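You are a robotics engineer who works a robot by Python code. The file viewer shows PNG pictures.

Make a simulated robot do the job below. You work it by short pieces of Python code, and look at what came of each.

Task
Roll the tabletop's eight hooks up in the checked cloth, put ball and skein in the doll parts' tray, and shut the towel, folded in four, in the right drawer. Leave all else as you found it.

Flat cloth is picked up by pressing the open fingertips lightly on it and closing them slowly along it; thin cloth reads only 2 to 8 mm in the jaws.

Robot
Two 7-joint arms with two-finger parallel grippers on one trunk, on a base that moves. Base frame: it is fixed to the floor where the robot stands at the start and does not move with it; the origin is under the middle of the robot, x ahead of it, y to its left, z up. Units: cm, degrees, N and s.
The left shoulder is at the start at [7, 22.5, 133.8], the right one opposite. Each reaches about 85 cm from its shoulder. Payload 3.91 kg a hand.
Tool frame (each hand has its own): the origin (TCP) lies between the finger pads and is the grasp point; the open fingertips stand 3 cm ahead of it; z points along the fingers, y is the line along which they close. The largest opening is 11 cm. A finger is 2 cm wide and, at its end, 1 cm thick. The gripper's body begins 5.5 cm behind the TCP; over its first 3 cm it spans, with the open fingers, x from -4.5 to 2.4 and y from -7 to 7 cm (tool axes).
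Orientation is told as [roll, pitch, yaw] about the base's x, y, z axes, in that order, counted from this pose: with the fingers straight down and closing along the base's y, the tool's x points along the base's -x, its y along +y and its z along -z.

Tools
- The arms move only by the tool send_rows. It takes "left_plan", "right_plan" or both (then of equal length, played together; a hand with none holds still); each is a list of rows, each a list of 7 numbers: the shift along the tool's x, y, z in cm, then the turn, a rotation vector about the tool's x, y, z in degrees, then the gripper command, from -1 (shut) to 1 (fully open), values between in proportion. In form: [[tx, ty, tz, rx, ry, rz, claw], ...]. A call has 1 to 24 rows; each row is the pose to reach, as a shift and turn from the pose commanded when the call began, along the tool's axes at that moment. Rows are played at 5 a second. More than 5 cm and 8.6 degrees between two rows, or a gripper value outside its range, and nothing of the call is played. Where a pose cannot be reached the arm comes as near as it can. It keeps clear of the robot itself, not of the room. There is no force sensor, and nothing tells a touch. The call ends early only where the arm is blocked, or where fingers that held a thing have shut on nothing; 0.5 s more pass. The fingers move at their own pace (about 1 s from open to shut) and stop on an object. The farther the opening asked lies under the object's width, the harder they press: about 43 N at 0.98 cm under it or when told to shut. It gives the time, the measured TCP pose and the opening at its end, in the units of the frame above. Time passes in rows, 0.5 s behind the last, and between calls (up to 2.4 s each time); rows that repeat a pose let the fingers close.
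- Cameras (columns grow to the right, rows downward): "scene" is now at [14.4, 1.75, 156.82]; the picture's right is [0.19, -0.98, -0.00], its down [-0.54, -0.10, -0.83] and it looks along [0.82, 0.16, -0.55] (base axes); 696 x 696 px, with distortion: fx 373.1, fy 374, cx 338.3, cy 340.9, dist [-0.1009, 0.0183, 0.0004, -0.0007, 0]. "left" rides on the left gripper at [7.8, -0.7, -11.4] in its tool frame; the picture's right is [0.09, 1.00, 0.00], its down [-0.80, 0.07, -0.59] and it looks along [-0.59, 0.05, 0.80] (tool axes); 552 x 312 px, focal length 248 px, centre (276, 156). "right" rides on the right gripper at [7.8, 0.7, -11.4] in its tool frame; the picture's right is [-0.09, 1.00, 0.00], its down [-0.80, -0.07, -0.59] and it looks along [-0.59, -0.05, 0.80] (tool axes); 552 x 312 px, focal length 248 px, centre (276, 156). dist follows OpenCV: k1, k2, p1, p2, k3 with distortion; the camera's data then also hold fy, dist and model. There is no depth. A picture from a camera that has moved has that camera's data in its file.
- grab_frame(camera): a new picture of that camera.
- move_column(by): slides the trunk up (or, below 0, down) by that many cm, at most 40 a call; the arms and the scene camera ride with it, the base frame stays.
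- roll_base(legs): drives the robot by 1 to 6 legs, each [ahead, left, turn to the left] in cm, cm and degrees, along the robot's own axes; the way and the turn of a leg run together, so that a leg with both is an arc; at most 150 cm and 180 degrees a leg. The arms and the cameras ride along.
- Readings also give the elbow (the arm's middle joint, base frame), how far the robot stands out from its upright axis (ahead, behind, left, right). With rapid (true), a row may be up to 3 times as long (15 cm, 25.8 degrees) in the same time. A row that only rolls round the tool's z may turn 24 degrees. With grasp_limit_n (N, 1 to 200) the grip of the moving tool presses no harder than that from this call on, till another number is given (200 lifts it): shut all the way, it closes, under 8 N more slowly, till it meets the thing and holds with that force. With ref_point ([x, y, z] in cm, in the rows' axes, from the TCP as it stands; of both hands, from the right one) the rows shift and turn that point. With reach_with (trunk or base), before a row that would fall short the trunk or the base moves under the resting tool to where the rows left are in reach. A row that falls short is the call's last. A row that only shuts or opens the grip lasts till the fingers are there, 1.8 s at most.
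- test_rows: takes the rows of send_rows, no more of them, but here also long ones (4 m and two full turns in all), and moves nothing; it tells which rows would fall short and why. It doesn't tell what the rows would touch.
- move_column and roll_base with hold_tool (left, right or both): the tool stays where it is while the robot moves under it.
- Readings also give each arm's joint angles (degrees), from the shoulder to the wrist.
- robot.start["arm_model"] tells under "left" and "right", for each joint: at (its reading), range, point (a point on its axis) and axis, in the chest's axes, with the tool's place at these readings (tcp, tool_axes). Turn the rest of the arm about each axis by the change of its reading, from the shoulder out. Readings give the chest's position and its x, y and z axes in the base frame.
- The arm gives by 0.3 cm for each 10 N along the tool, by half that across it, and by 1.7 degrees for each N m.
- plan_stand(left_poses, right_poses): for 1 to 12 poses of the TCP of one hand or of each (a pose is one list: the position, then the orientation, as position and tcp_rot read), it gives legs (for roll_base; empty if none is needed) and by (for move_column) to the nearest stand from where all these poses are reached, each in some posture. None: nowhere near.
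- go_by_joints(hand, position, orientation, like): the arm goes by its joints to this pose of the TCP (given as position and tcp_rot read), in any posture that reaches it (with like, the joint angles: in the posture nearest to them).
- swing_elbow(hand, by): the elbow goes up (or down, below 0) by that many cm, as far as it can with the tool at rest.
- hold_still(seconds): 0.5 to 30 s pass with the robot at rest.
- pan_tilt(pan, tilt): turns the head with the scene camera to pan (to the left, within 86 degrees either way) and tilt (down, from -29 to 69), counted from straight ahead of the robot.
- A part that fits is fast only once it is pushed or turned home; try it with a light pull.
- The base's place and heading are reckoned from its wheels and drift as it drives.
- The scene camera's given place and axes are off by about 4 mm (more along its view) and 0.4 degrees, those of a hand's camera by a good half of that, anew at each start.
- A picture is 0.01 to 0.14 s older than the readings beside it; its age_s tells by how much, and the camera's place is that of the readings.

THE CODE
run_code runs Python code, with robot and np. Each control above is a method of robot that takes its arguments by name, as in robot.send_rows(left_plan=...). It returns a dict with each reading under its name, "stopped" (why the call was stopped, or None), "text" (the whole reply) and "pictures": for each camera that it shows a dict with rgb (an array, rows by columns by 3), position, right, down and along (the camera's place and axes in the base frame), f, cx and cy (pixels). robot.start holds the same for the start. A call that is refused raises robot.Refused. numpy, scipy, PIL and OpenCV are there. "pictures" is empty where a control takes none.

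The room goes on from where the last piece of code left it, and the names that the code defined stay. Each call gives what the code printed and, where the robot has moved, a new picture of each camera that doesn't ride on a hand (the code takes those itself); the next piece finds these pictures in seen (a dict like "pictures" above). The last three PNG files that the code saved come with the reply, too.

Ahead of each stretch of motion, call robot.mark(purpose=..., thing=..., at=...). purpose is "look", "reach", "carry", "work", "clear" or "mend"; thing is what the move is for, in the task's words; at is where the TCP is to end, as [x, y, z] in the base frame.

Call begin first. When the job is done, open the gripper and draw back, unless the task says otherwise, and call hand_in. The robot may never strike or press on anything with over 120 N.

Request:
begin()

```text
The code runs in /workdir/runs/start0.
t: 0.0
left_position: [44.93, 33.35, 85.19]
left_tcp_rot: [0.0, 0.1, 0.0]
left_width: 11.0
left_joint angles: [2.2, 0.1, 18.2, 91.8, -8.7, -93.8, -9.5]
left_elbow: [10.0, 23.2, 103.9]
right_position: [42.95, -11.26, 86.66]
right_tcp_rot: [0.0, 0.0, 0.0]
right_width: 11.0
right_joint angles: [65.5, 30.5, -96.4, 89.7, -70.3, -21.0, 146.7]
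right_elbow: [31.3, -36.0, 122.5]
trunk travel left (down, up): [-83.3, 10.7]
robot x, y, heading: [-0.08, -0.18, 0.1]
stands out: [51.0, 26.0, 40.0, 43.0]
chest position: [0.49, 0.03, 133.82]
chest axes: [[1.0, 0.0, -0.0037], [0.0, 1.0, -0.0003], [0.0037, 0.0003, 1.0]]
head pan, tilt: [11.0, 33.5]
at 0 s; pictures: scene
```

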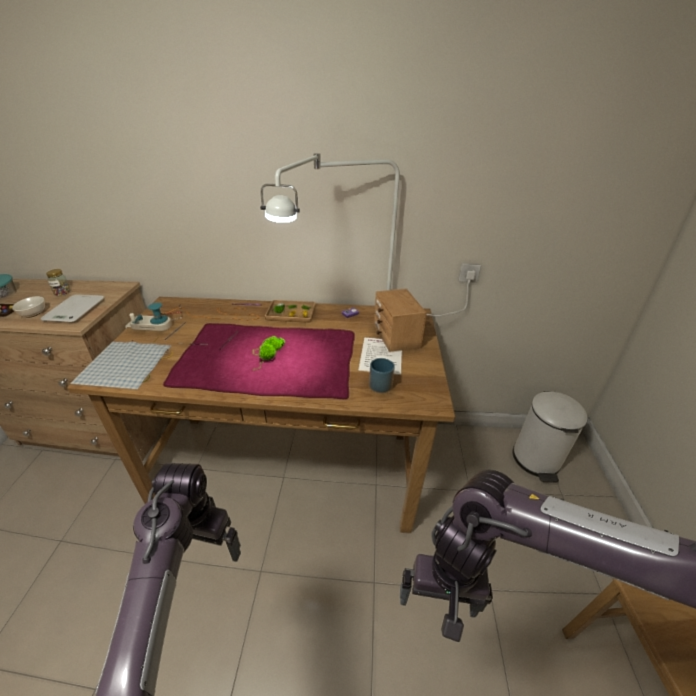

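```python
import numpy as np, cv2, json
from PIL import Image
print(robot.start.keys())
for k,v in robot.start.items():
    if k not in('pictures','text'): print(k, v)
p=robot.start['pictures']['scene']
print({k:v for k,v in p.items() if k!='rgb'})
im=Image.fromarray(p['rgb'])
im.crop((60,260,470,450)).resize((1640,760),Image.BICUBIC).save('a.png')
print([m for m in dir(robot) if not m.startswith('_')])
```

```text
dict_keys(['stopped', 'text', 't', 'left_position', 'left_tcp_rot', 'left_width', 'left_joint angles', 'left_elbow', 'right_position', 'right_tcp_rot', 'right_width', 'right_joint angles', 'right_elbow', 'trunk travel left (down, up)', 'robot x, y, heading', 'stands out', 'chest position', 'chest axes', 'head pan, tilt', 'pictures', 'arm_model'])
stopped None
t 0.0
left_position [44.93, 33.35, 85.19]
left_tcp_rot [0.0, 0.1, 0.0]
left_width 11.0
left_joint angles [2.2, 0.1, 18.2, 91.8, -8.7, -93.8, -9.5]
left_elbow [10.0, 23.2, 103.9]
right_position [42.95, -11.26, 86.66]
right_tcp_rot [0.0, 0.0, 0.0]
right_width 11.0
right_joint angles [65.5, 30.5, -96.4, 89.7, -70.3, -21.0, 146.7]
right_elbow [31.3, -36.0, 122.5]
trunk travel left (down, up) [-83.3, 10.7]
robot x, y, heading [-0.08, -0.18, 0.1]
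stands out [51.0, 26.0, 40.0, 43.0]
chest position [0.49, 0.03, 133.82]
chest axes [[1.0, 0.0, -0.0037], [0.0, 1.0, -0.0003], [0.0037, 0.0003, 1.0]]
head pan, tilt [11.0, 33.5]
arm_model {'left': {'at': [2.19, 0.09, 18.2, 91.76, -8.7, -93.78, -9.48], 'range': [[-66.0, 170.0], [-23.0, 147.0], [-147.0, 147.0], [2.0, 144.0], [-84.0, 84.0], [-115.0, 115.0], [-172.0, 172.0]], 'point': [[6.51, 15.47, 0.05], [6.51, 22.47, 0.05], [6.89, 22.48, -8.94], [9.66, 23.15, -29.84], [36.81, 32.07, -29.81], [44.18, 33.3, -29.27], [44.22, 33.3, -34.77]], 'axis': [[0.0, -1.0, -0.0003], [0.9991, 0.0, 0.0419], [-0.0419, -0.0019, 0.9991], [0.3121, -0.95, 0.0113], [-0.0711, -0.0115, 0.9974], [0.1652, -0.9863, 0.0004], [-0.0061, -0.0006, 1.0]], 'slides': [False, False, False, False, False, False, False], 'tcp': [44.3, 33.31, -48.27], 'tool_axes': [[-1.0, -0.0005, -0.0061], [-0.0005, 1.0, 0.0006], [0.0061, 0.0006, -1.0]]}, 'right': {'at': [65.47, 30.55, -96.45, 89.69, -70.25, -21.05, 146.72], 'range': [[-66.0, 170.0], [-23.0, 147.0], [-147.0, 147.0], [2.0, 144.0], [-84.0, 84.0], [-115.0, 115.0], [-172.0, 172.0]], 'point': [[6.51, -15.53, 0.04], [6.51, -22.53, 0.04], [13.57, -27.11, -3.16], [30.88, -36.07, -11.23], [44.36, -12.78, -20.82], [42.17, -11.3, -27.84], [42.21, -11.3, -33.34]], 'axis': [[0.0, -1.0, -0.0003], [-0.4118, 0.0002, -0.9113], [0.7848, -0.5082, -0.3548], [0.4612, 0.0965, 0.882], [0.7825, -0.5128, -0.3531], [0.5494, 0.8355, 0.0044], [0.0078, 0.0001, -1.0]], 'slides': [False, False, False, False, False, False, False], 'tcp': [42.32, -11.3, -46.84], 'tool_axes': [[-1.0, 0.0008, -0.0078], [0.0008, 1.0, 0.0001], [0.0078, 0.0001, -1.0]]}}
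{'position': array([ 14.4 ,   1.75, 156.82]), 'right': array([ 1.900e-01, -9.818e-01, -5.000e-04]), 'down': array([-0.5447, -0.105 , -0.832 ]), 'along': array([ 0.8168,  0.1584, -0.5547]), 'f': 373.1, 'cx': 338.3, 'cy': 340.9, 'fy': 374.0, 'dist': array([-0.1009,  0.0183,  0.0004, -0.0007,  0.    ]), 'model': 'radial', 'age_s': 0.05}
['Refused', 'start']
at 0 s; pictures: a.png
```

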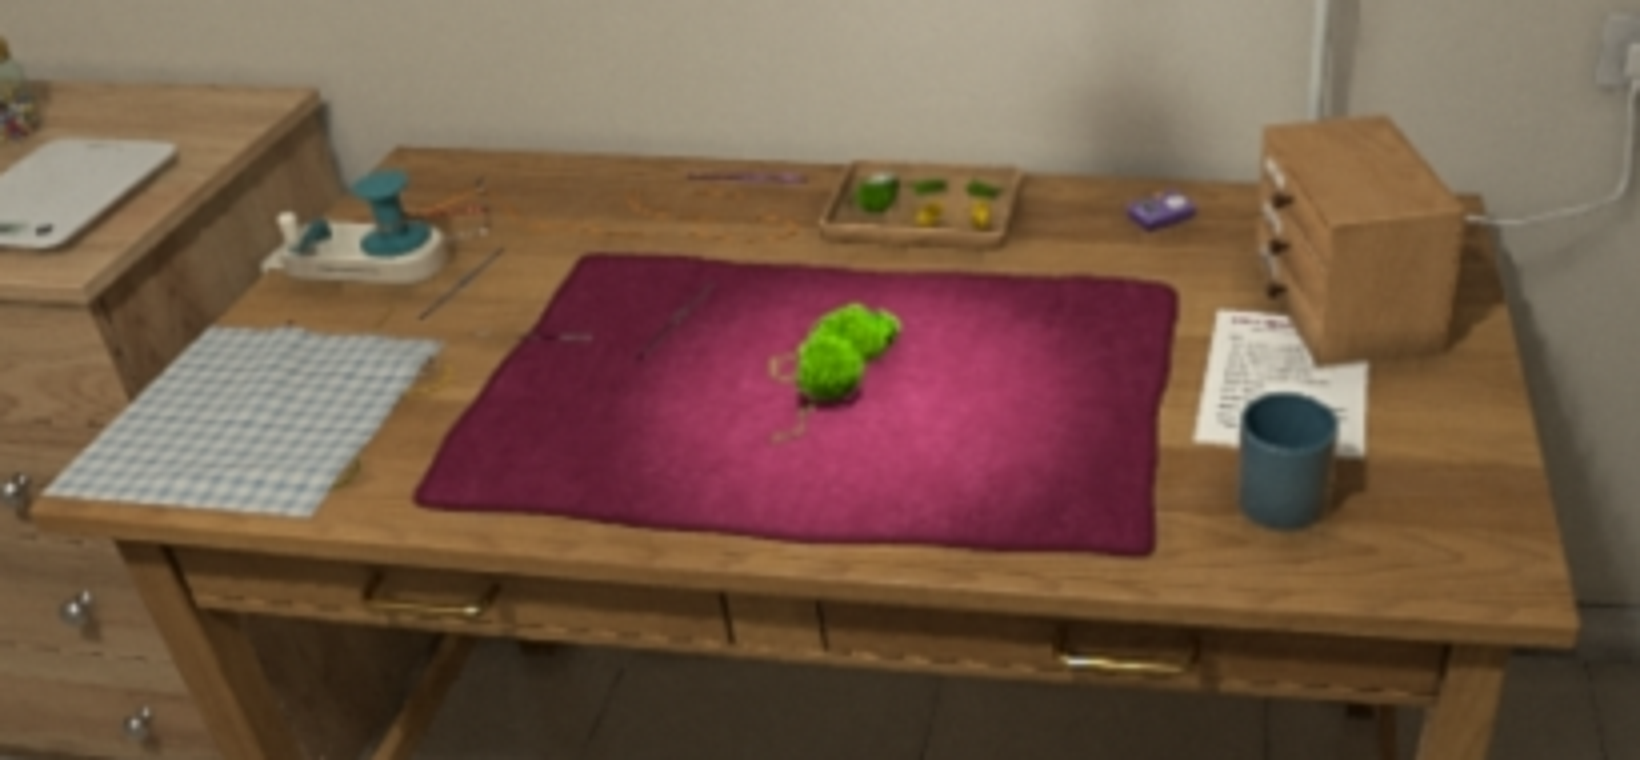

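```python
from scipy.spatial.transform import Rotation as Rot
np.set_printoptions(precision=2,suppress=True,linewidth=150)
def Kd(p):
    K=np.array([[p['f'],0,p['cx']],[0,p.get('fy',p['f']),p['cy']],[0,0,1.]])
    d=np.array(p.get('dist',np.zeros(5)),float)
    return K,d
def ray(p,u,v):
    K,d=Kd(p)
    x,y=cv2.undistortPointsIter(np.array([[[u,v]]],float),K,d,None,None,(3,100,1e-9))[0,0]
    r=x*np.array(p['right'])+y*np.array(p['down'])+np.array(p['along'])
    return r/np.linalg.norm(r)
def hit(p,u,v,z):
    r=ray(p,u,v);o=np.array(p['position']);return o+r*(z-o[2])/r[2]
def proj(p,P):
    K,d=Kd(p);P=np.atleast_2d(np.array(P,float))-np.array(p['position'])
    C=np.stack([P@np.array(p['right']),P@np.array(p['down']),P@np.array(p['along'])],1)
    return cv2.projectPoints(C,np.zeros(3),np.zeros(3),K,d)[0][:,0]
def tri(obs):
    A=np.zeros((3,3));b=np.zeros(3)
    for p,u,v in obs:
        r=ray(p,u,v);M=np.eye(3)-np.outer(r,r);A+=M;b+=M@np.array(p['position'])
    X=np.linalg.solve(A,b)
    return X,[float(np.linalg.norm(np.cross(X-np.array(p['position']),ray(p,u,v)))) for p,u,v in obs]
def crop(p,box,s,name):
    im=Image.fromarray(p['rgb']).crop(box);im.resize((int(im.width*s),int(im.height*s)),Image.BICUBIC).save(name)
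s0=robot.start['pictures']['scene']
print('leg foot',hit(s0,407,532,0), 'wall/floor',hit(s0,480,424,0))
for z in (72,74,76,78,80):
    print(z,[hit(s0,u,v,z) for u,v in [(454,416),(68,387),(159,297),(430,309)]])
crop(s0,(0,380,696,696),2,'a.png')
```

```text
leg foot [103.83 -11.42   0.  ] wall/floor [176.19 -50.14   0.  ]
72 [array([104.07, -18.38,  72.  ]), array([ 91.33, 116.4 ,  72.  ]), array([161.68, 123.92,  72.  ]), array([174.22, -11.53,  72.  ])]
74 [array([101.95, -17.91,  74.  ]), array([ 89.52, 113.69,  74.  ]), array([158.21, 121.04,  74.  ]), array([170.45, -11.22,  74.  ])]
76 [array([ 99.84, -17.43,  76.  ]), array([ 87.71, 110.99,  76.  ]), array([154.74, 118.16,  76.  ]), array([166.68, -10.91,  76.  ])]
78 [array([ 97.73, -16.96,  78.  ]), array([ 85.89, 108.29,  78.  ]), array([151.26, 115.28,  78.  ]), array([162.91, -10.59,  78.  ])]
80 [array([ 95.61, -16.48,  80.  ]), array([ 84.08, 105.58,  80.  ]), array([147.79, 112.4 ,  80.  ]), array([159.14, -10.28,  80.  ])]
at 0 s; pictures: a.png
```

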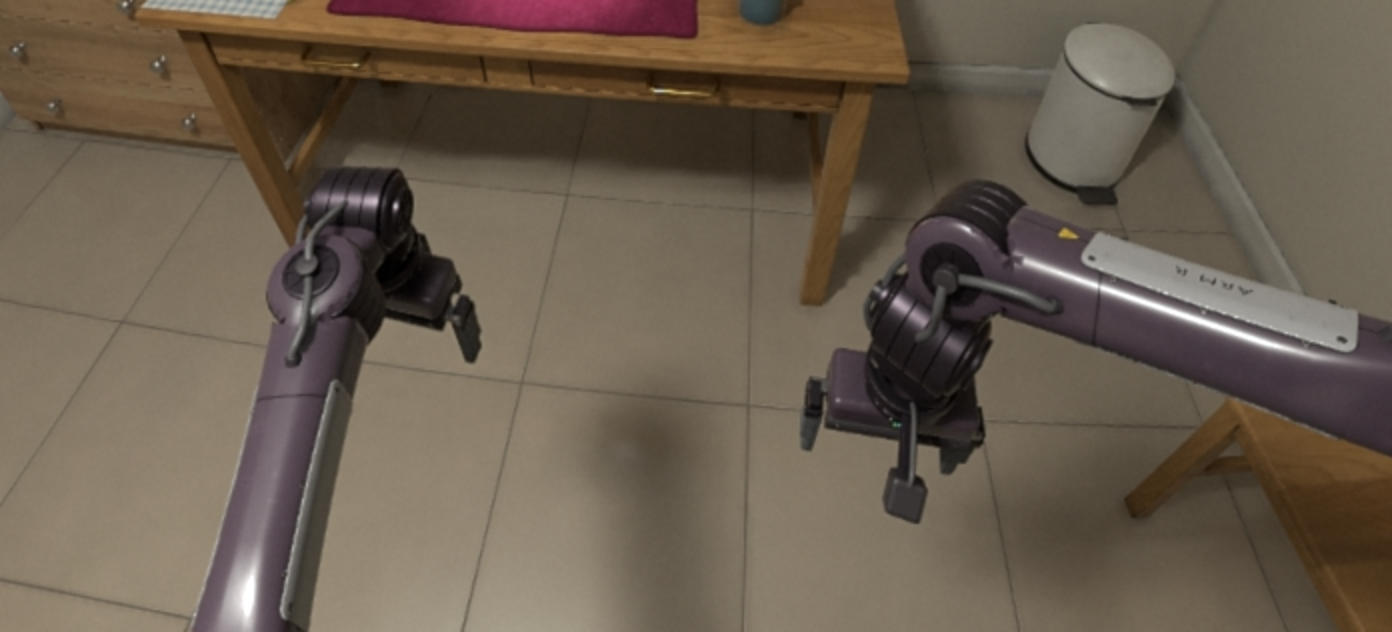

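```python
def show(r):
    for k in ('stopped','t','left_position','left_tcp_rot','left_width','left_joint angles','left_elbow','right_position','right_tcp_rot','right_width','right_joint angles','right_elbow','robot x, y, heading','stands out','chest position','trunk travel left (down, up)','head pan, tilt'):
        if k in r: print(k,r[k])
robot.mark(purpose='reach',thing='hooks',at=[92,107,85])
r=robot.roll_base(legs=[[53,66,5.4]])
r=robot.pan_tilt(pan=0,tilt=55)
show(r); last=r
```

```text
stopped None
t 6.2
left_position [91.45, 106.94, 85.21]
left_tcp_rot [0.0, 0.1, 5.7]
left_width 11.0
left_joint angles [2.2, 0.1, 18.2, 91.7, -8.7, -93.9, -9.5]
left_elbow [57.8, 93.4, 103.91]
right_position [93.88, 62.35, 86.69]
right_tcp_rot [0.0, 0.0, 5.6]
right_width 11.0
right_joint angles [65.5, 30.5, -96.4, 89.7, -70.4, -21.0, 146.7]
right_elbow [84.7, 36.6, 122.5]
robot x, y, heading [50.07, 69.54, 5.6]
stands out [51.0, 26.0, 40.0, 43.0]
chest position [50.51, 69.41, 133.82]
trunk travel left (down, up) [-83.3, 10.7]
head pan, tilt [0.1, 55.1]
at 6 s; pictures: scene
```

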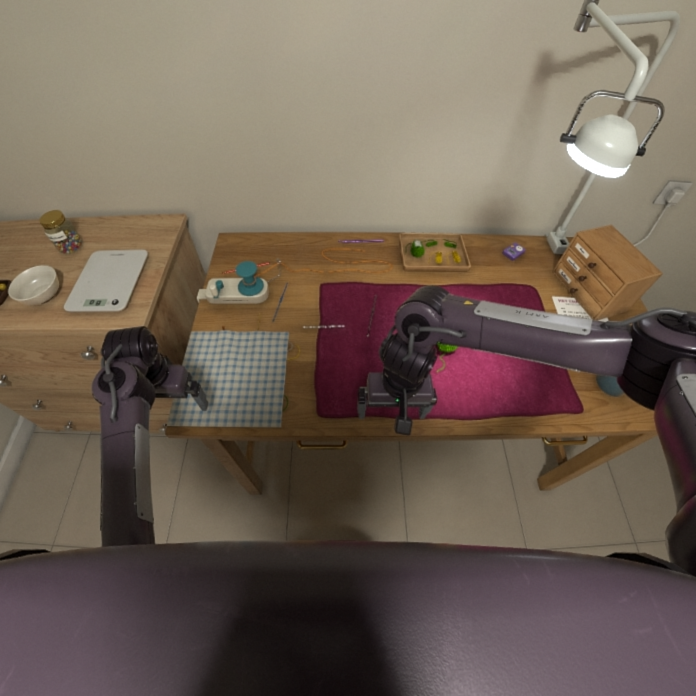

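```python
s1=seen['scene']
def grab(c):
    return robot.grab_frame(camera=c)['pictures'][c]
l1=grab('left'); r1=grab('right')
crop(s1,(160,220,480,440),5,'a.png')
crop(l1,(0,0,552,312),2.5,'b.png')
crop(r1,(0,0,552,312),2.5,'c.png')
print({k:v for k,v in l1.items() if k!='rgb'})
```

```text
{'position': array([ 83.82, 105.54,  96.66]), 'right': array([-0.19,  0.98,  0.  ]), 'down': array([0.79, 0.15, 0.59]), 'along': array([ 0.58,  0.11, -0.81]), 'f': 248.0, 'cx': 276.0, 'cy': 156.0, 'age_s': 0.025}
at 6 s; pictures: a.png, b.png, c.png
```

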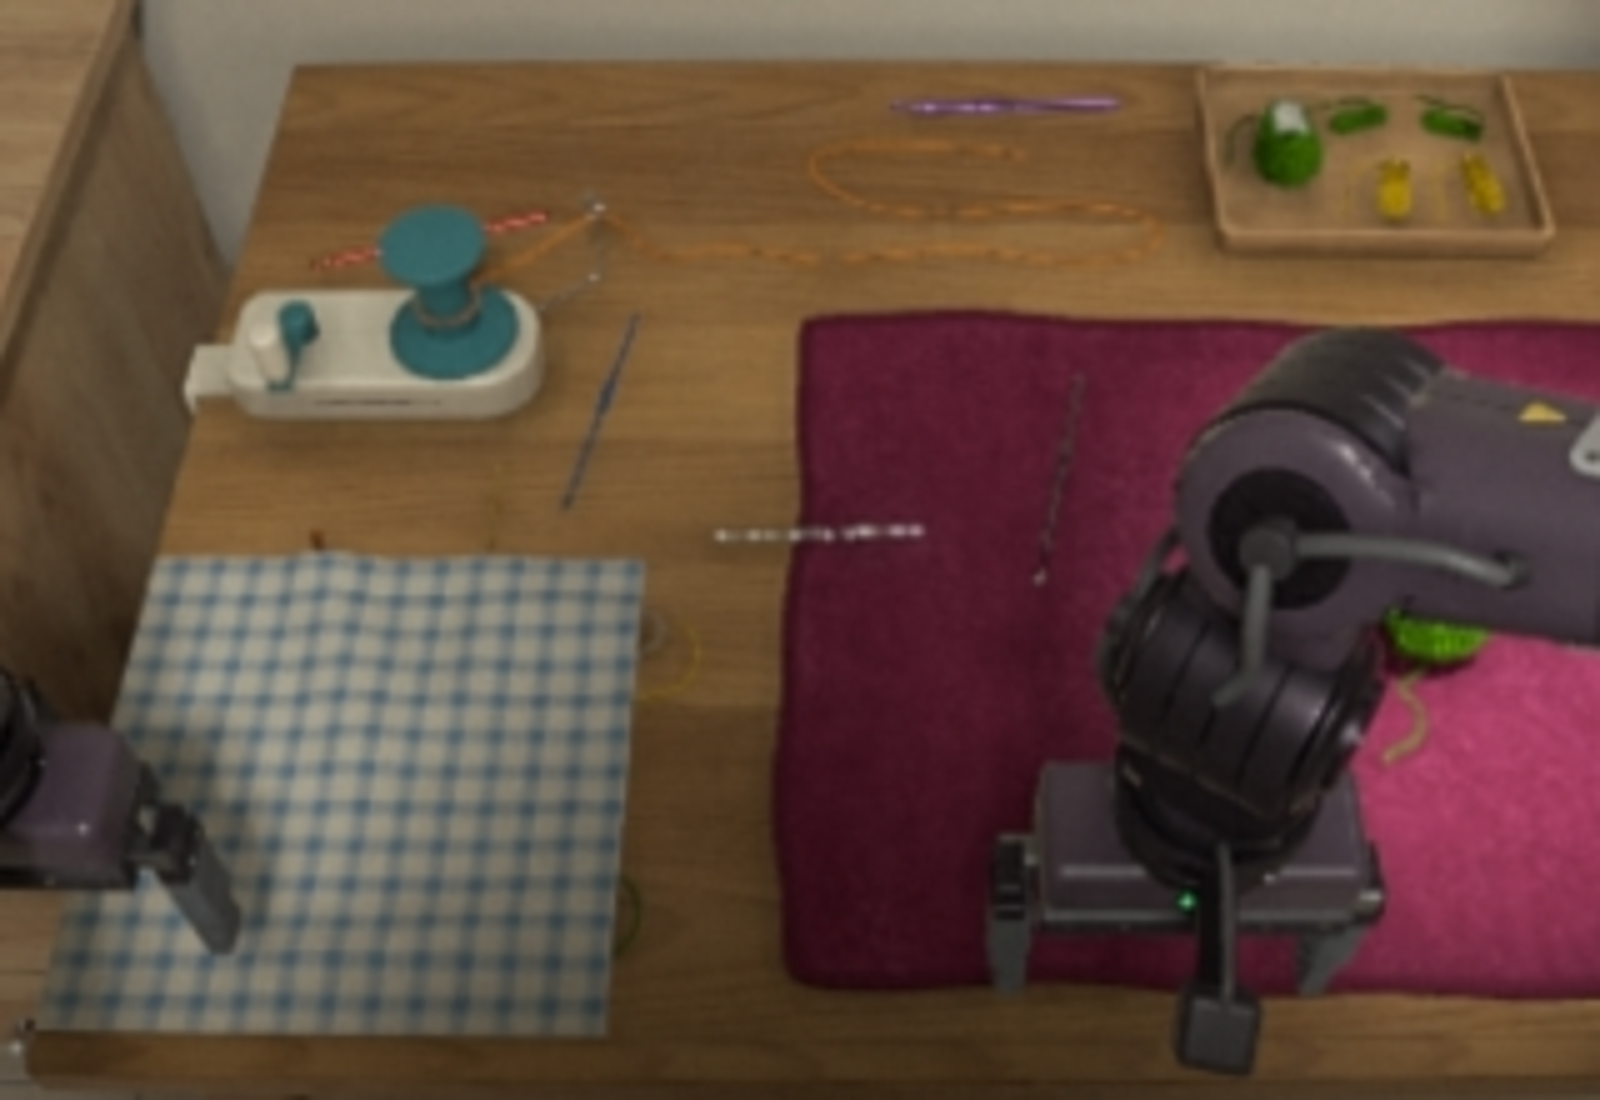

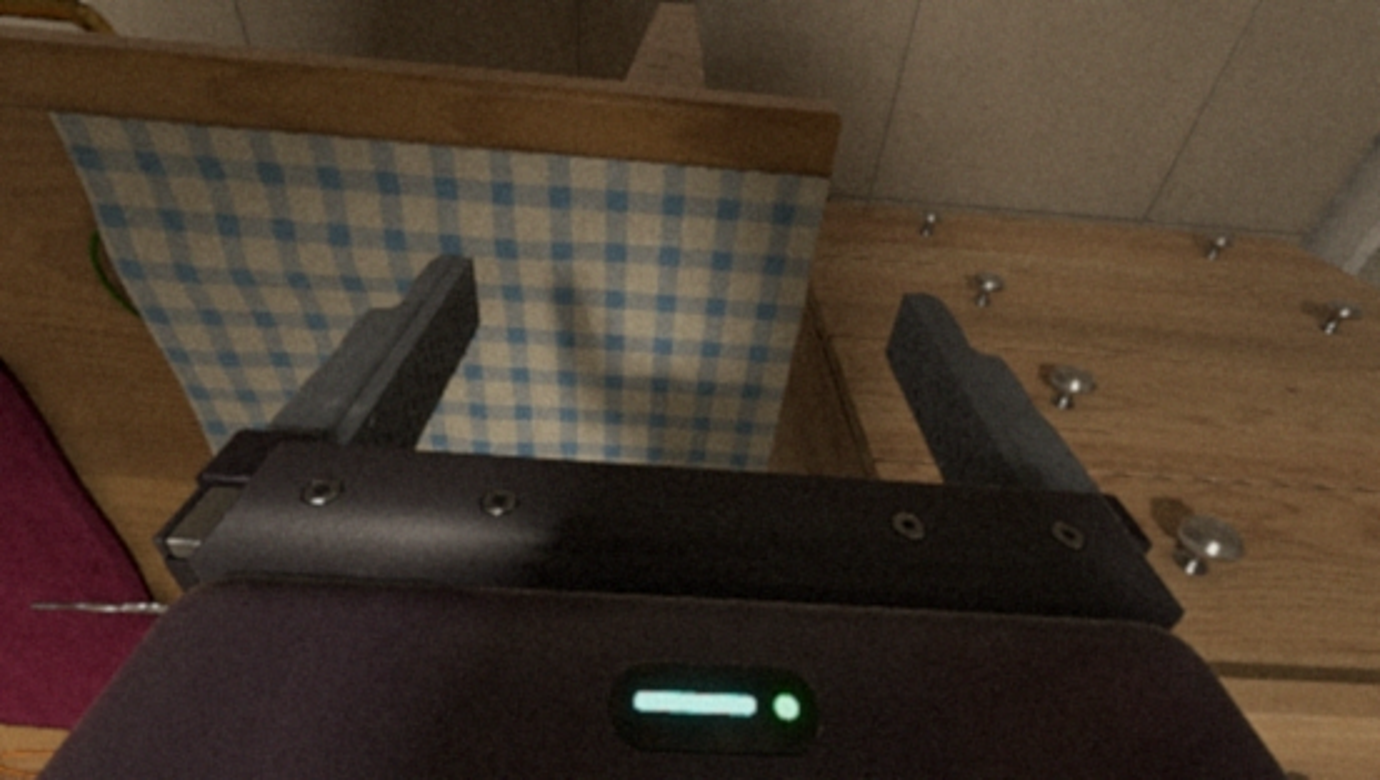

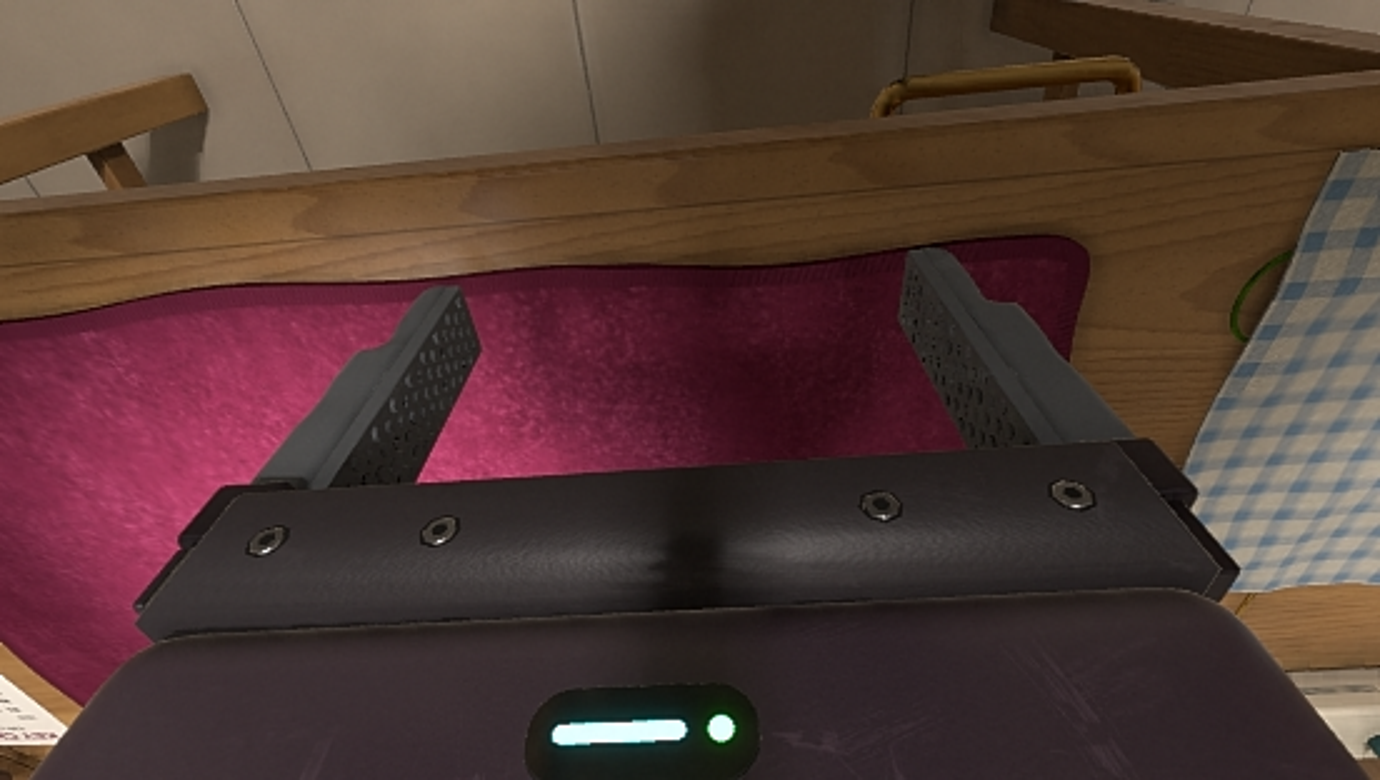

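```python
def avg(c,n=8):
    ps=[grab(c) for i in range(n)]
    p=dict(ps[-1]);p['rgb']=np.clip(np.mean([q['rgb'].astype(float) for q in ps],0),0,255).astype(np.uint8);return p
s1=avg('scene',10);l1=avg('left');r1=avg('right')
print(tri([(s1,281.1,426.3),(l1,19.8,45),(r1,535,60.2)]))
print(tri([(l1,19.8,45),(r1,535,60.2)]))
print(tri([(s1,165.5,427),(l1,331.5,71)]))
def top(p,x0,x1,y0,y1,z,s,name=None,grid=5,gain=1.0):
    # picture: up = +x, left = +y
    H=int((x1-x0)*s);W=int((y1-y0)*s)
    X,Y=np.meshgrid(x1-(np.arange(H)+.5)/s,y1-(np.arange(W)+.5)/s,indexing='ij')
    P=np.stack([X,Y,np.full_like(X,z)],-1).reshape(-1,3)-np.array(p['position'])
    zc=P@np.array(p['along']);x=P@np.array(p['right'])/zc;y=P@np.array(p['down'])/zc
    K,d=Kd(p);r2=x*x+y*y;f=1+d[0]*r2+d[1]*r2*r2+d[4]*r2**3
    xd=x*f+2*d[2]*x*y+d[3]*(r2+2*x*x);yd=y*f+d[2]*(r2+2*y*y)+2*d[3]*x*y
    u=K[0,0]*xd+K[0,2];v=K[1,1]*yd+K[1,2];u[zc<=0]=-9
    im=cv2.remap(p['rgb'],u.reshape(H,W).astype(np.float32),v.reshape(H,W).astype(np.float32),cv2.INTER_CUBIC)
    im=np.clip(im.astype(float)*gain,0,255).astype(np.uint8)
    if grid:
        ov=im.copy()
        for x in np.arange(np.ceil(x0/grid)*grid,x1,grid):
            r=int((x1-x)*s);cv2.line(ov,(0,r),(W,r),(255,255,255),1)
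        for y in np.arange(np.ceil(y0/grid)*grid,y1,grid):
            c=int((y1-y)*s);cv2.line(ov,(c,0),(c,H),(255,255,255),1)
        im=cv2.addWeighted(im,.85,ov,.15,0)
        for x in np.arange(np.ceil(x0/grid)*grid,x1,grid):
            cv2.putText(im,'%g'%x,(2,int((x1-x)*s)+4),0,.45,(255,255,0),1)
        for y in np.arange(np.ceil(y0/grid)*grid,y1,grid):
            cv2.putText(im,'%g'%y,(int((y1-y)*s)-12,12),0,.45,(255,255,0),1)
    if name: Image.fromarray(im).save(name)
    return im
top(s1,85,170,45,125,75,15,'a.png',gain=1.3)
crop(s1,(400,200,696,440),5,'b.png')
top(s0,85,175,-25,125,75,10,'c.png',grid=10,gain=1.2)
```

```text
(array([92.46, 86.09, 75.04]), [0.44895713042877855, 0.2241694348363343, 0.29569599768994653])
(array([92.34, 85.82, 74.92]), [0.002622612200975139, 0.0026226122009558516])
(array([ 88.4 , 110.45,  79.04]), [0.12960295543494332, 0.12960295543490485])
at 6 s; pictures: a.png, b.png, c.png
```

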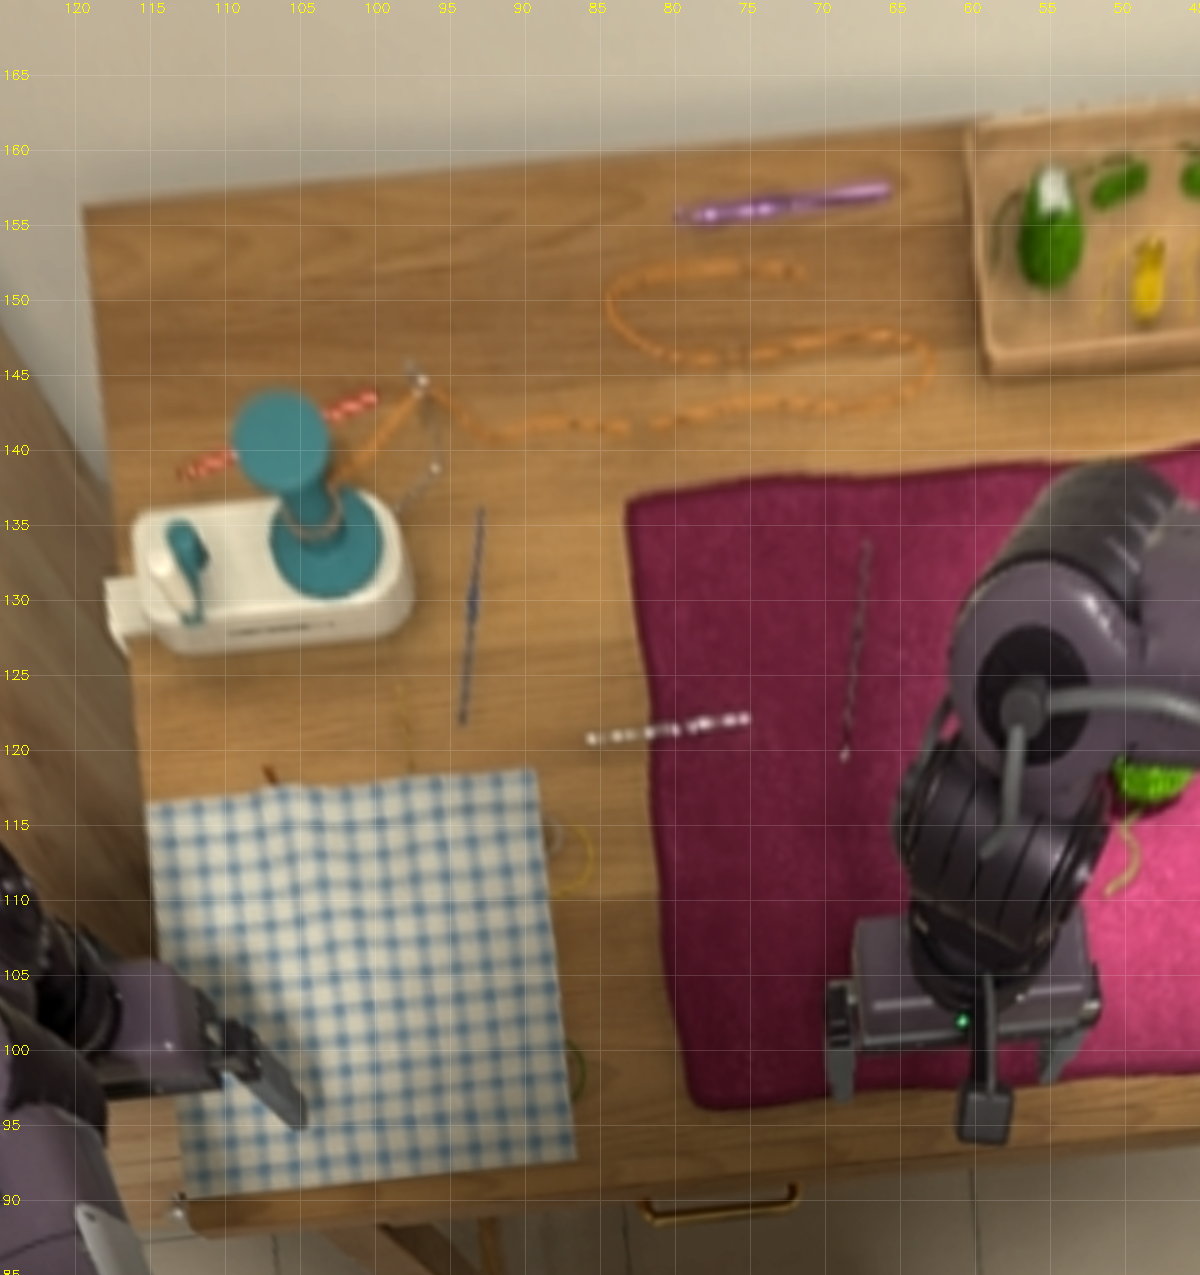

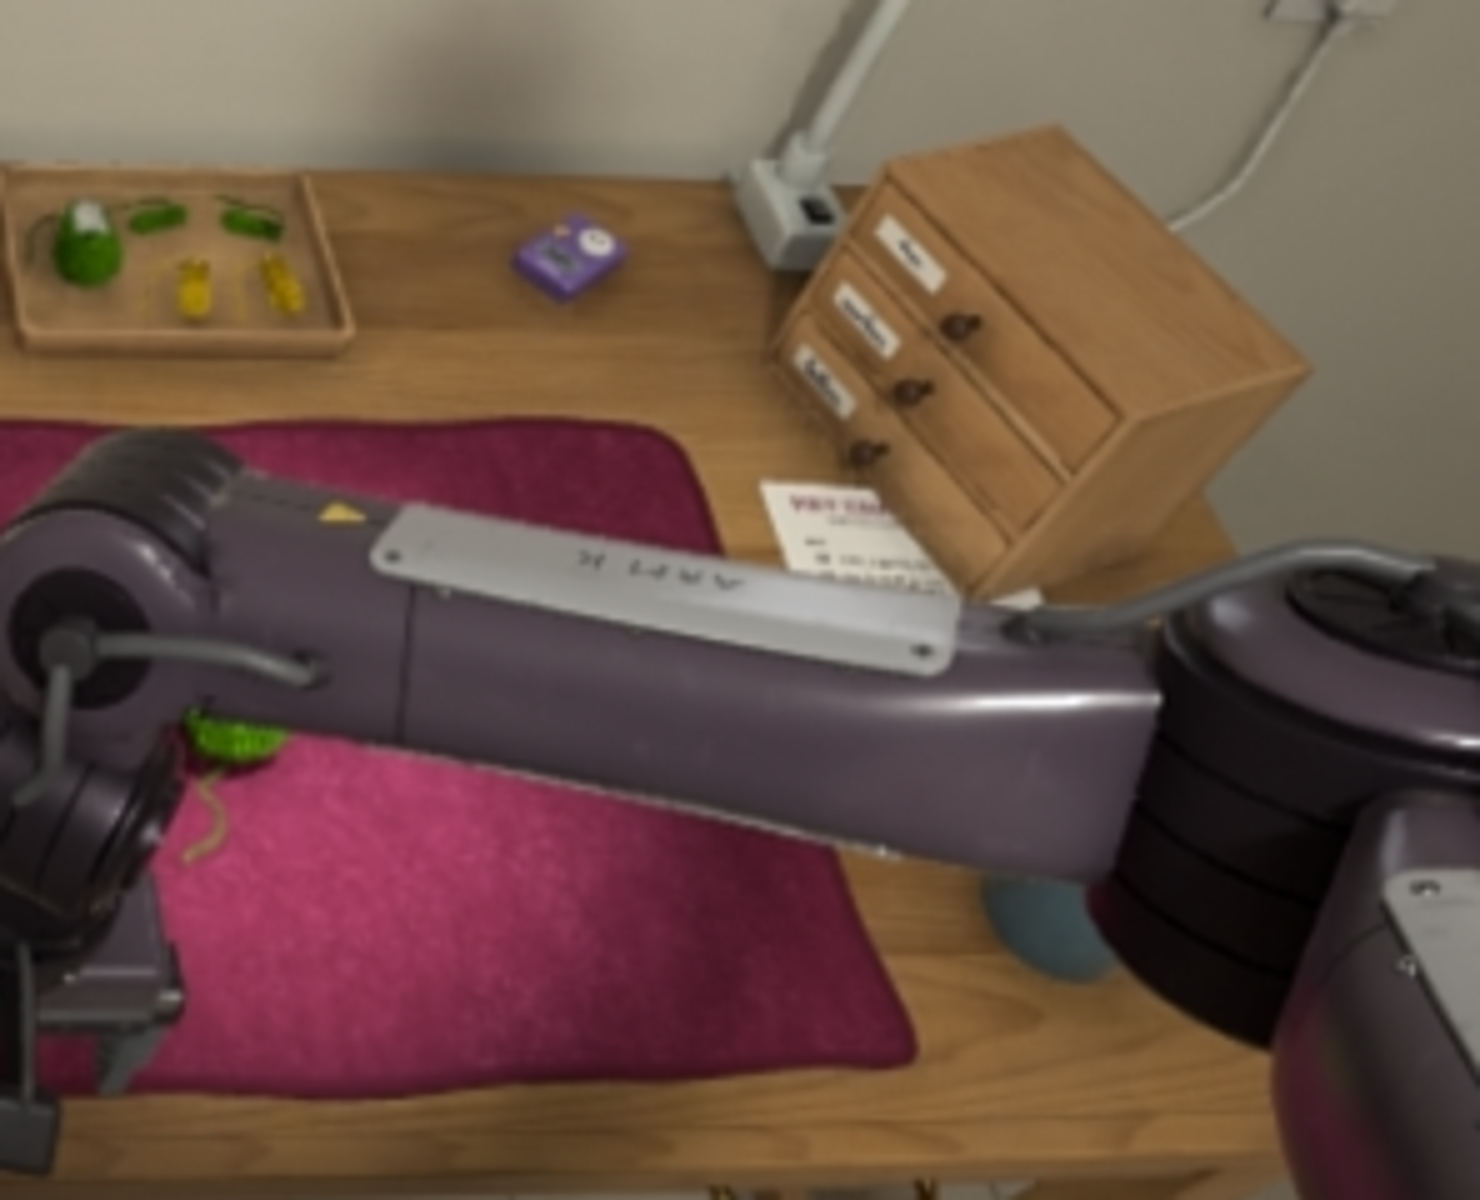

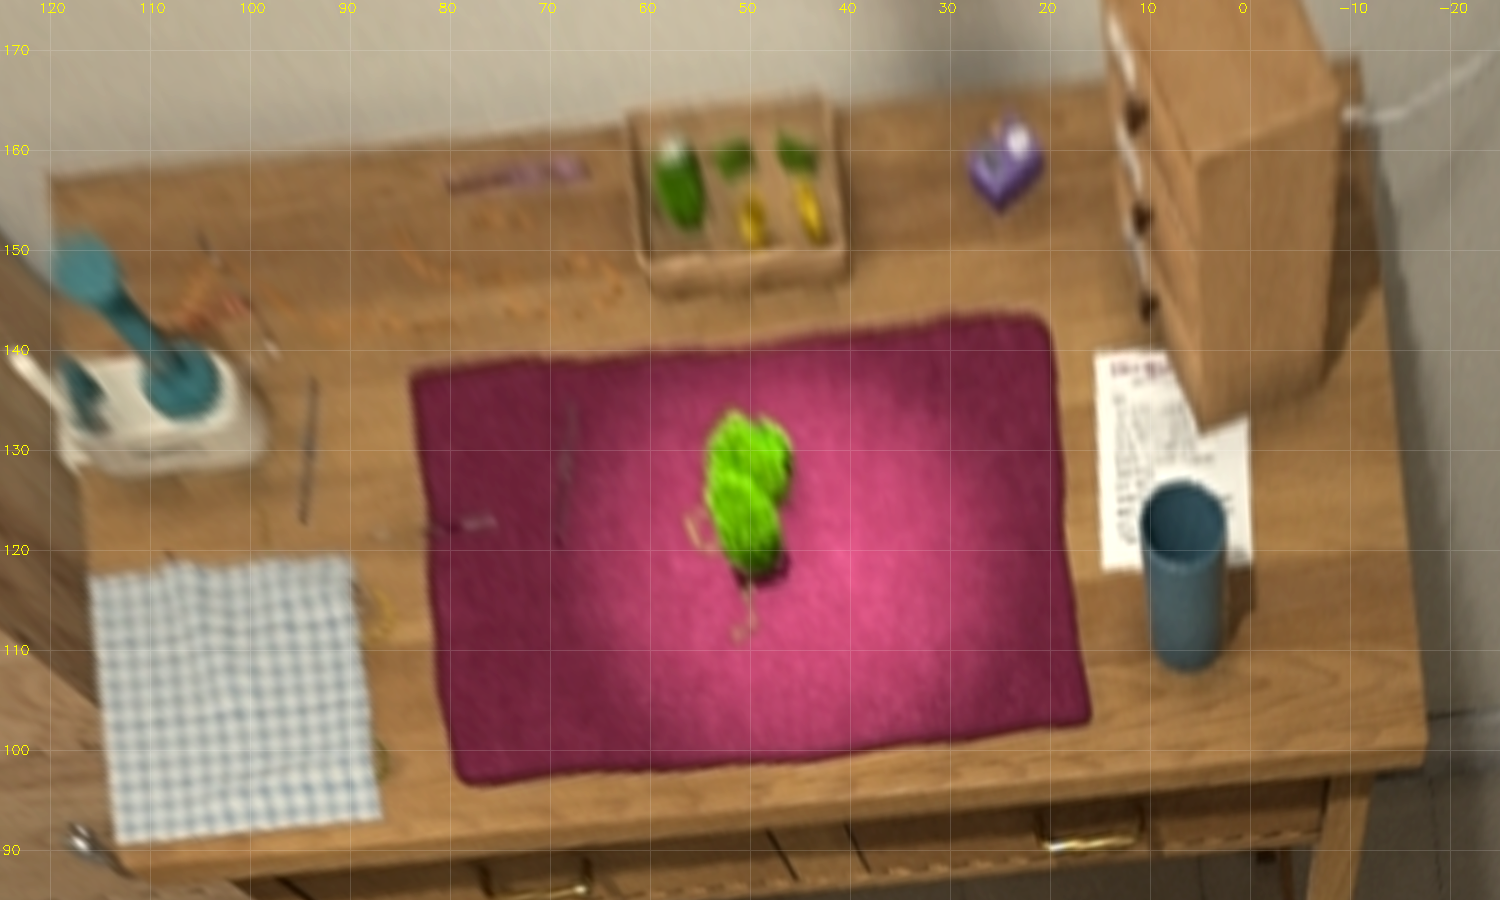

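```python
s1=avg('scene',30)
def enh(im,k=2.0,sig=25):
    f=im.astype(np.float32);b=cv2.GaussianBlur(f,(0,0),sig);return np.clip(b*1.15+(f-b)*k,0,255).astype(np.uint8)
Image.fromarray(enh(top(s1,86,148,76,120,75,22,grid=0))).save('a.png')
Image.fromarray(enh(top(s1,118,170,0,122,75,14,grid=0))).save('b.png')
Image.fromarray(enh(top(l1,86,125,76,120,75,25,grid=0),1.5)).save('c.png')
```

```text
at 6 s; pictures: a.png, b.png, c.png
```

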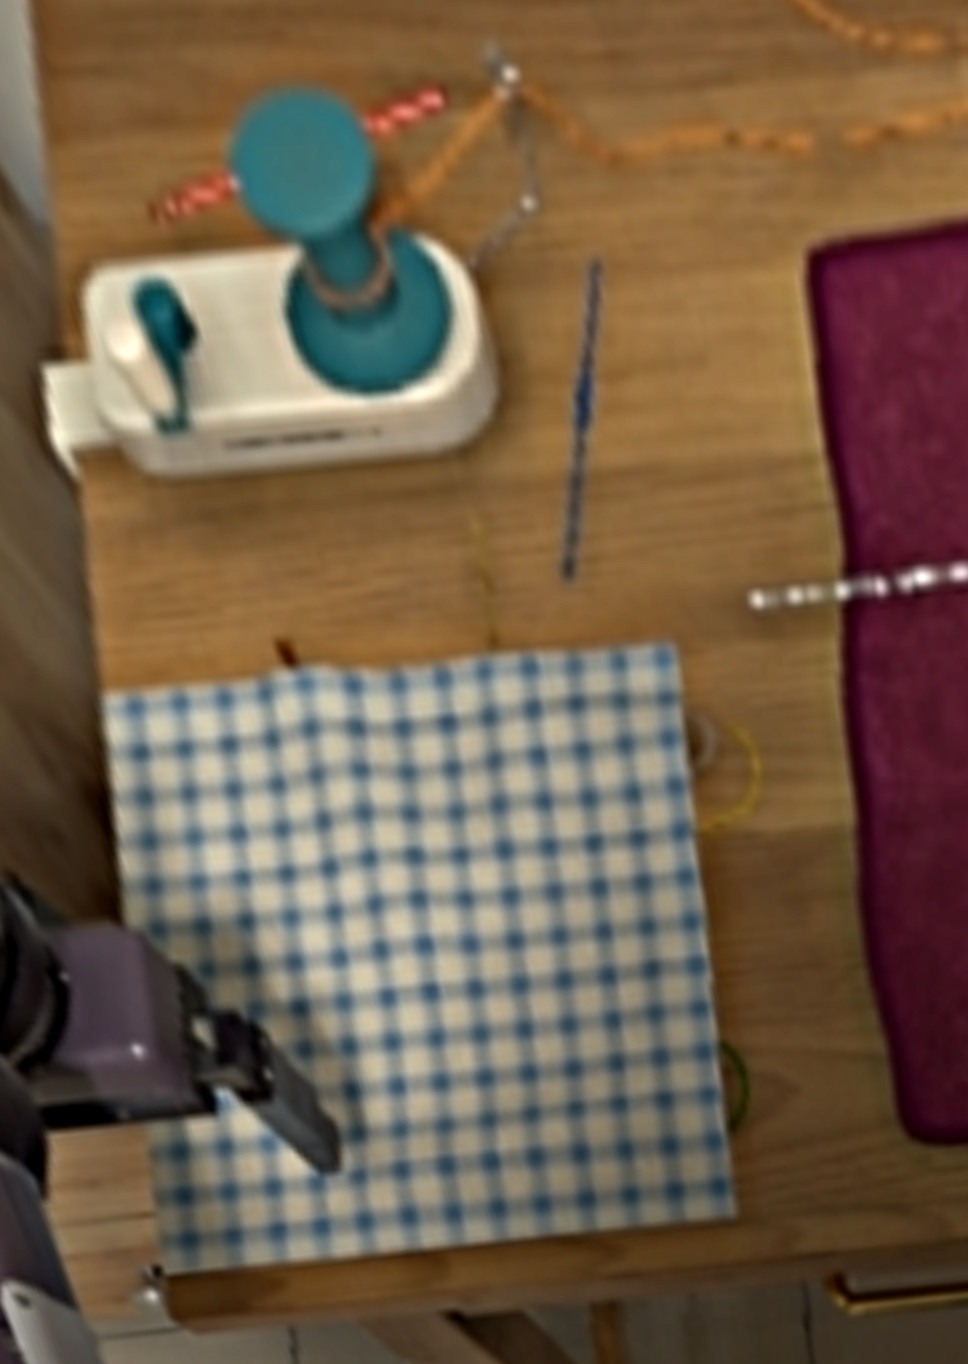

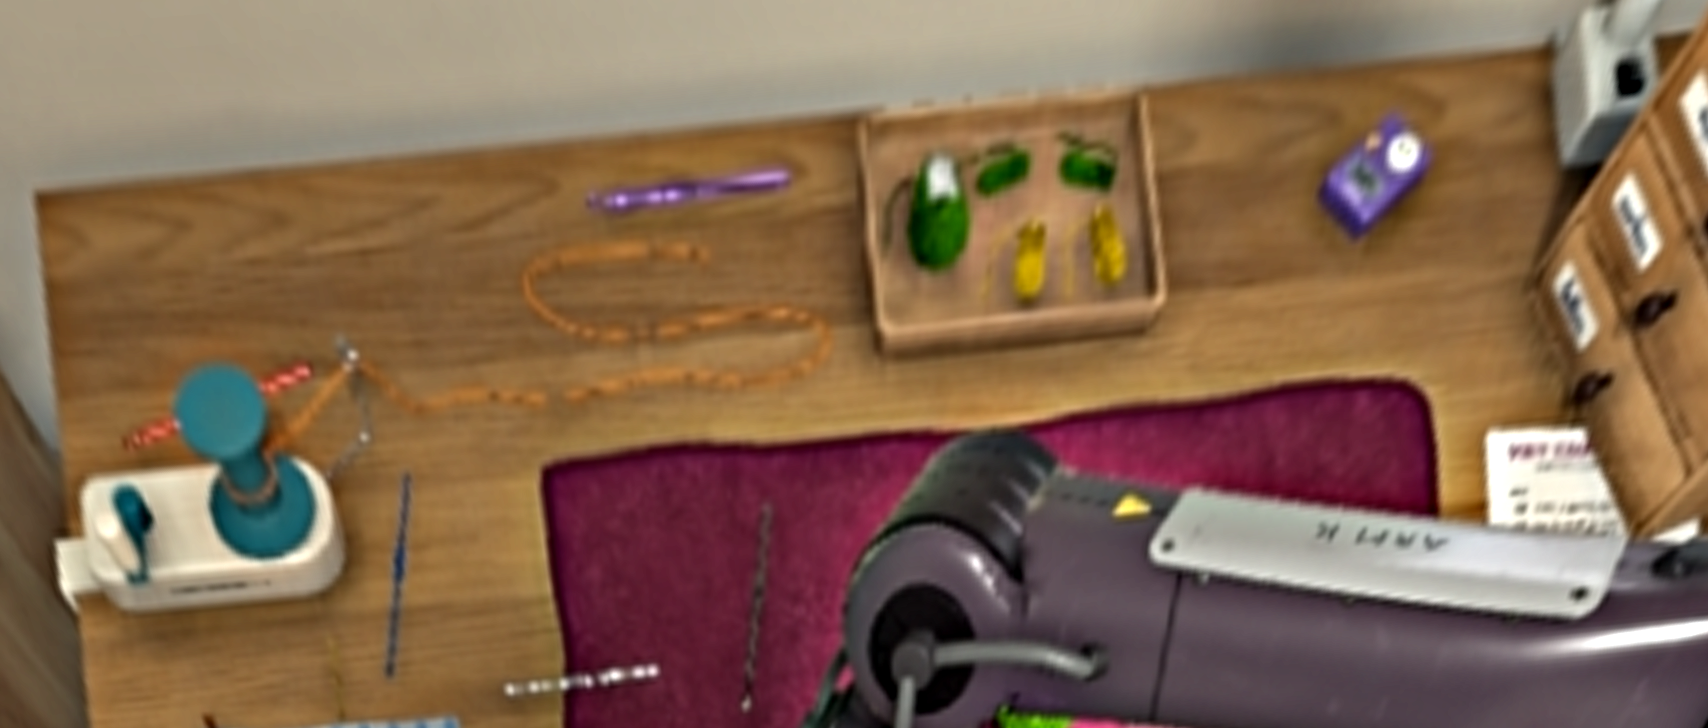

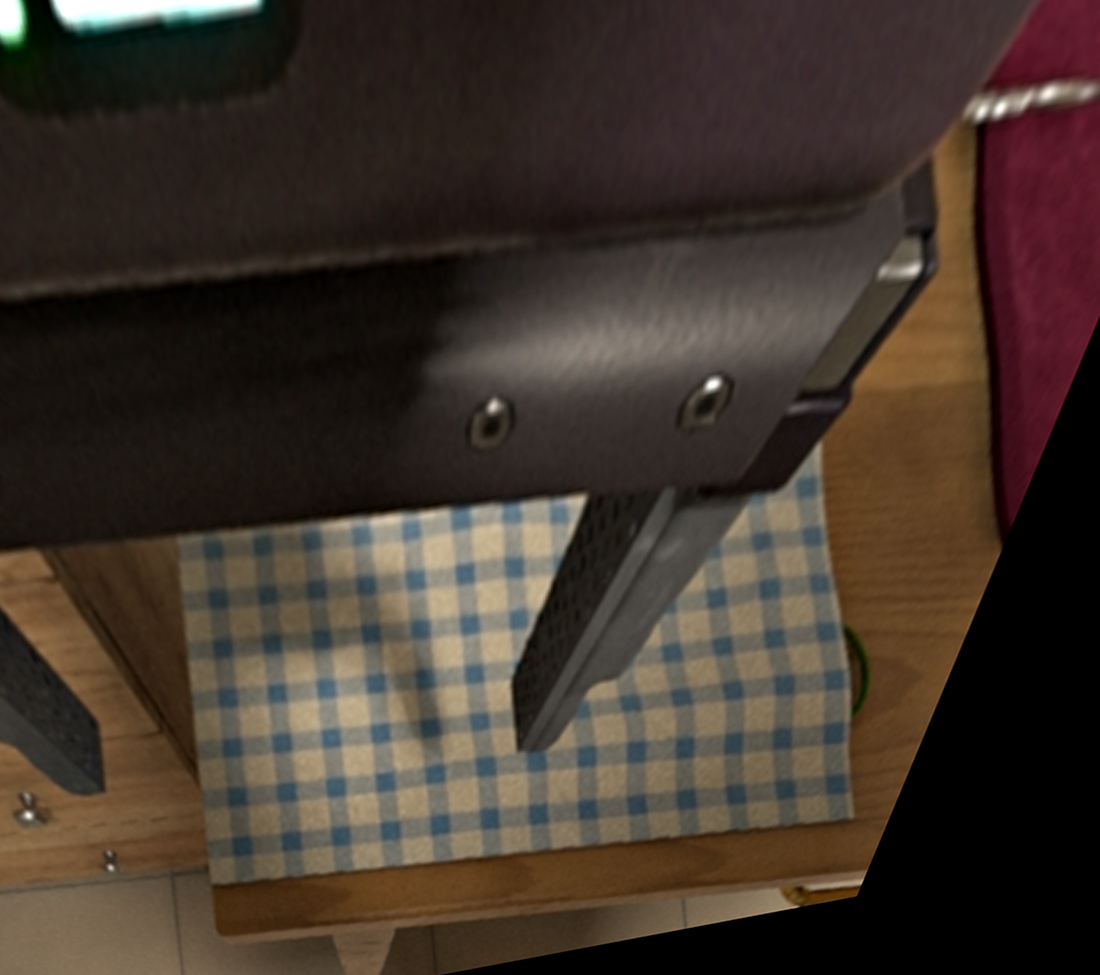

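```python
TH=5.5
RT=Rot.from_euler('z',TH,degrees=True).as_matrix()   # table -> base
def T2W(P): return np.array(P,float)@RT.T
def W2T(P): return np.array(P,float)@RT
def toT(p):
    q=dict(p)
    for k in('position','right','down','along'): q[k]=W2T(p[k])
    return q
R0=np.diag([-1.,1,-1])
def rpy2R(e): return Rot.from_euler('xyz',e,degrees=True).as_matrix()@R0
def R2rpy(R): return Rot.from_matrix(R@R0).as_euler('xyz',degrees=True)
def rot(ax,deg): return Rot.from_euler(ax,deg,degrees=True).as_matrix()
def ori(yaw=0,pitch=0,roll=0):
    # table frame; first yaw, then lean about table b (pitch<0: fingers point away from the robot), then about table a
    return rot('x',roll)@rot('y',pitch)@rot('z',yaw)@R0
def pose(r,h): return W2T(r[h+'_position']), RT.T@rpy2R(r[h+'_tcp_rot'])
def wpose(P,R): return list(map(float,T2W(P)))+list(map(float,R2rpy(RT@R)))
S0,S1,L1,R1=map(toT,(s0,s1,l1,r1))
AM=robot.start['arm_model']
def fk(h,q):
    m=AM[h];R=np.eye(3);t=np.zeros(3);pts=[]
    for i in range(7):
        a=np.array(m['axis'][i]);a=a/np.linalg.norm(a);p=np.array(m['point'][i])
        pts.append(R@p+t)
        Ri=Rot.from_rotvec(a*np.radians(q[i]-m['at'][i])).as_matrix()
        t=R@(p-Ri@p)+t;R=R@Ri
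    return R@np.array(m['tcp'])+t, R@np.array(m['tool_axes']).T, np.array(pts)
from scipy.optimize import least_squares
def ik(h,P,R,chest,head,q0,w=0.002):
    Rc=rot('z',head);Pc=Rc.T@(np.array(P)-np.array(chest));Rr=Rc.T@R
    rg=np.array(AM[h]['range']);lo=rg[:,0]+2;hi=rg[:,1]-2
    def f(q):
        p,r,_=fk(h,q);return np.r_[p-Pc,Rot.from_matrix(r@Rr.T).as_rotvec()*30,w*(q-q0)]
    s=least_squares(f,np.clip(q0,lo+.01,hi-.01),bounds=(lo,hi),max_nfev=60)
    return s.x,np.linalg.norm(s.fun[:6])
print(fk('left',[0,0,0,2,0,0,0]))
print('robot',W2T(last['chest position']))
top(S1,95,175,30,115,75,15,'a.png',gain=1.3)
# heights by two scene views
for n,a,b in [('spindle top',(60+381/4,260+183/4),(160+433/5,220+246/5)),('crank top',(60+288/4,260+216/4),(160+263/5,220+333/5)),('guide',(60+480/4,260+182/4),(160+592/5,220+200/5)),('cloth FR',(60+318/4,260+516/4),(281.1,426.3)),('table BL',(60+397/4,260+147/4),(160+295/5,220+66/5)),('chest BR',(60+316/4,260+89/4),(187,214)),('lamp',(281,219),(597,170))]:
    print(n,tri([(S0,*a),(S1,*b)]))
```

```text
(array([  8.75,  22.49, -84.97]), array([[-1.  ,  0.  ,  0.04],
       [ 0.  ,  1.  ,  0.  ],
       [-0.04,  0.  , -1.  ]]), array([[  6.51,  15.47,   0.05],
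       [  6.51,  22.47,   0.05],
       [  6.55,  22.47,  -8.95],
       [  8.62,  22.48, -29.94],
       [  7.72,  22.49, -58.5 ],
       [  8.01,  22.49, -65.99],
       [  8.23,  22.48, -71.48]]))
robot [ 56.93  64.25 133.82]
spindle top (array([139.25,  88.17,  85.63]), [0.2748567395343449, 0.2748567395343267])
crank top (array([134.73,  96.68,  83.95]), [0.2666411905077869, 0.26664119050777385])
guide (array([145.86,  80.98,  82.53]), [0.19598866186817862, 0.19598866186812555])
cloth FR (array([101.08,  77.  ,  74.67]), [0.33344682493767797, 0.3334468249377152])
table BL (array([166.42, 103.54,  75.39]), [0.20713854291933223, 0.20713854291932046])
chest BR (array([165.93, 111.73,  83.34]), [0.03640530891150202, 0.03640530891151581])
lamp (array([118.54,  26.82, 127.03]), [0.5592454786654809, 0.5592454786654639])
at 6 s; pictures: a.png
```

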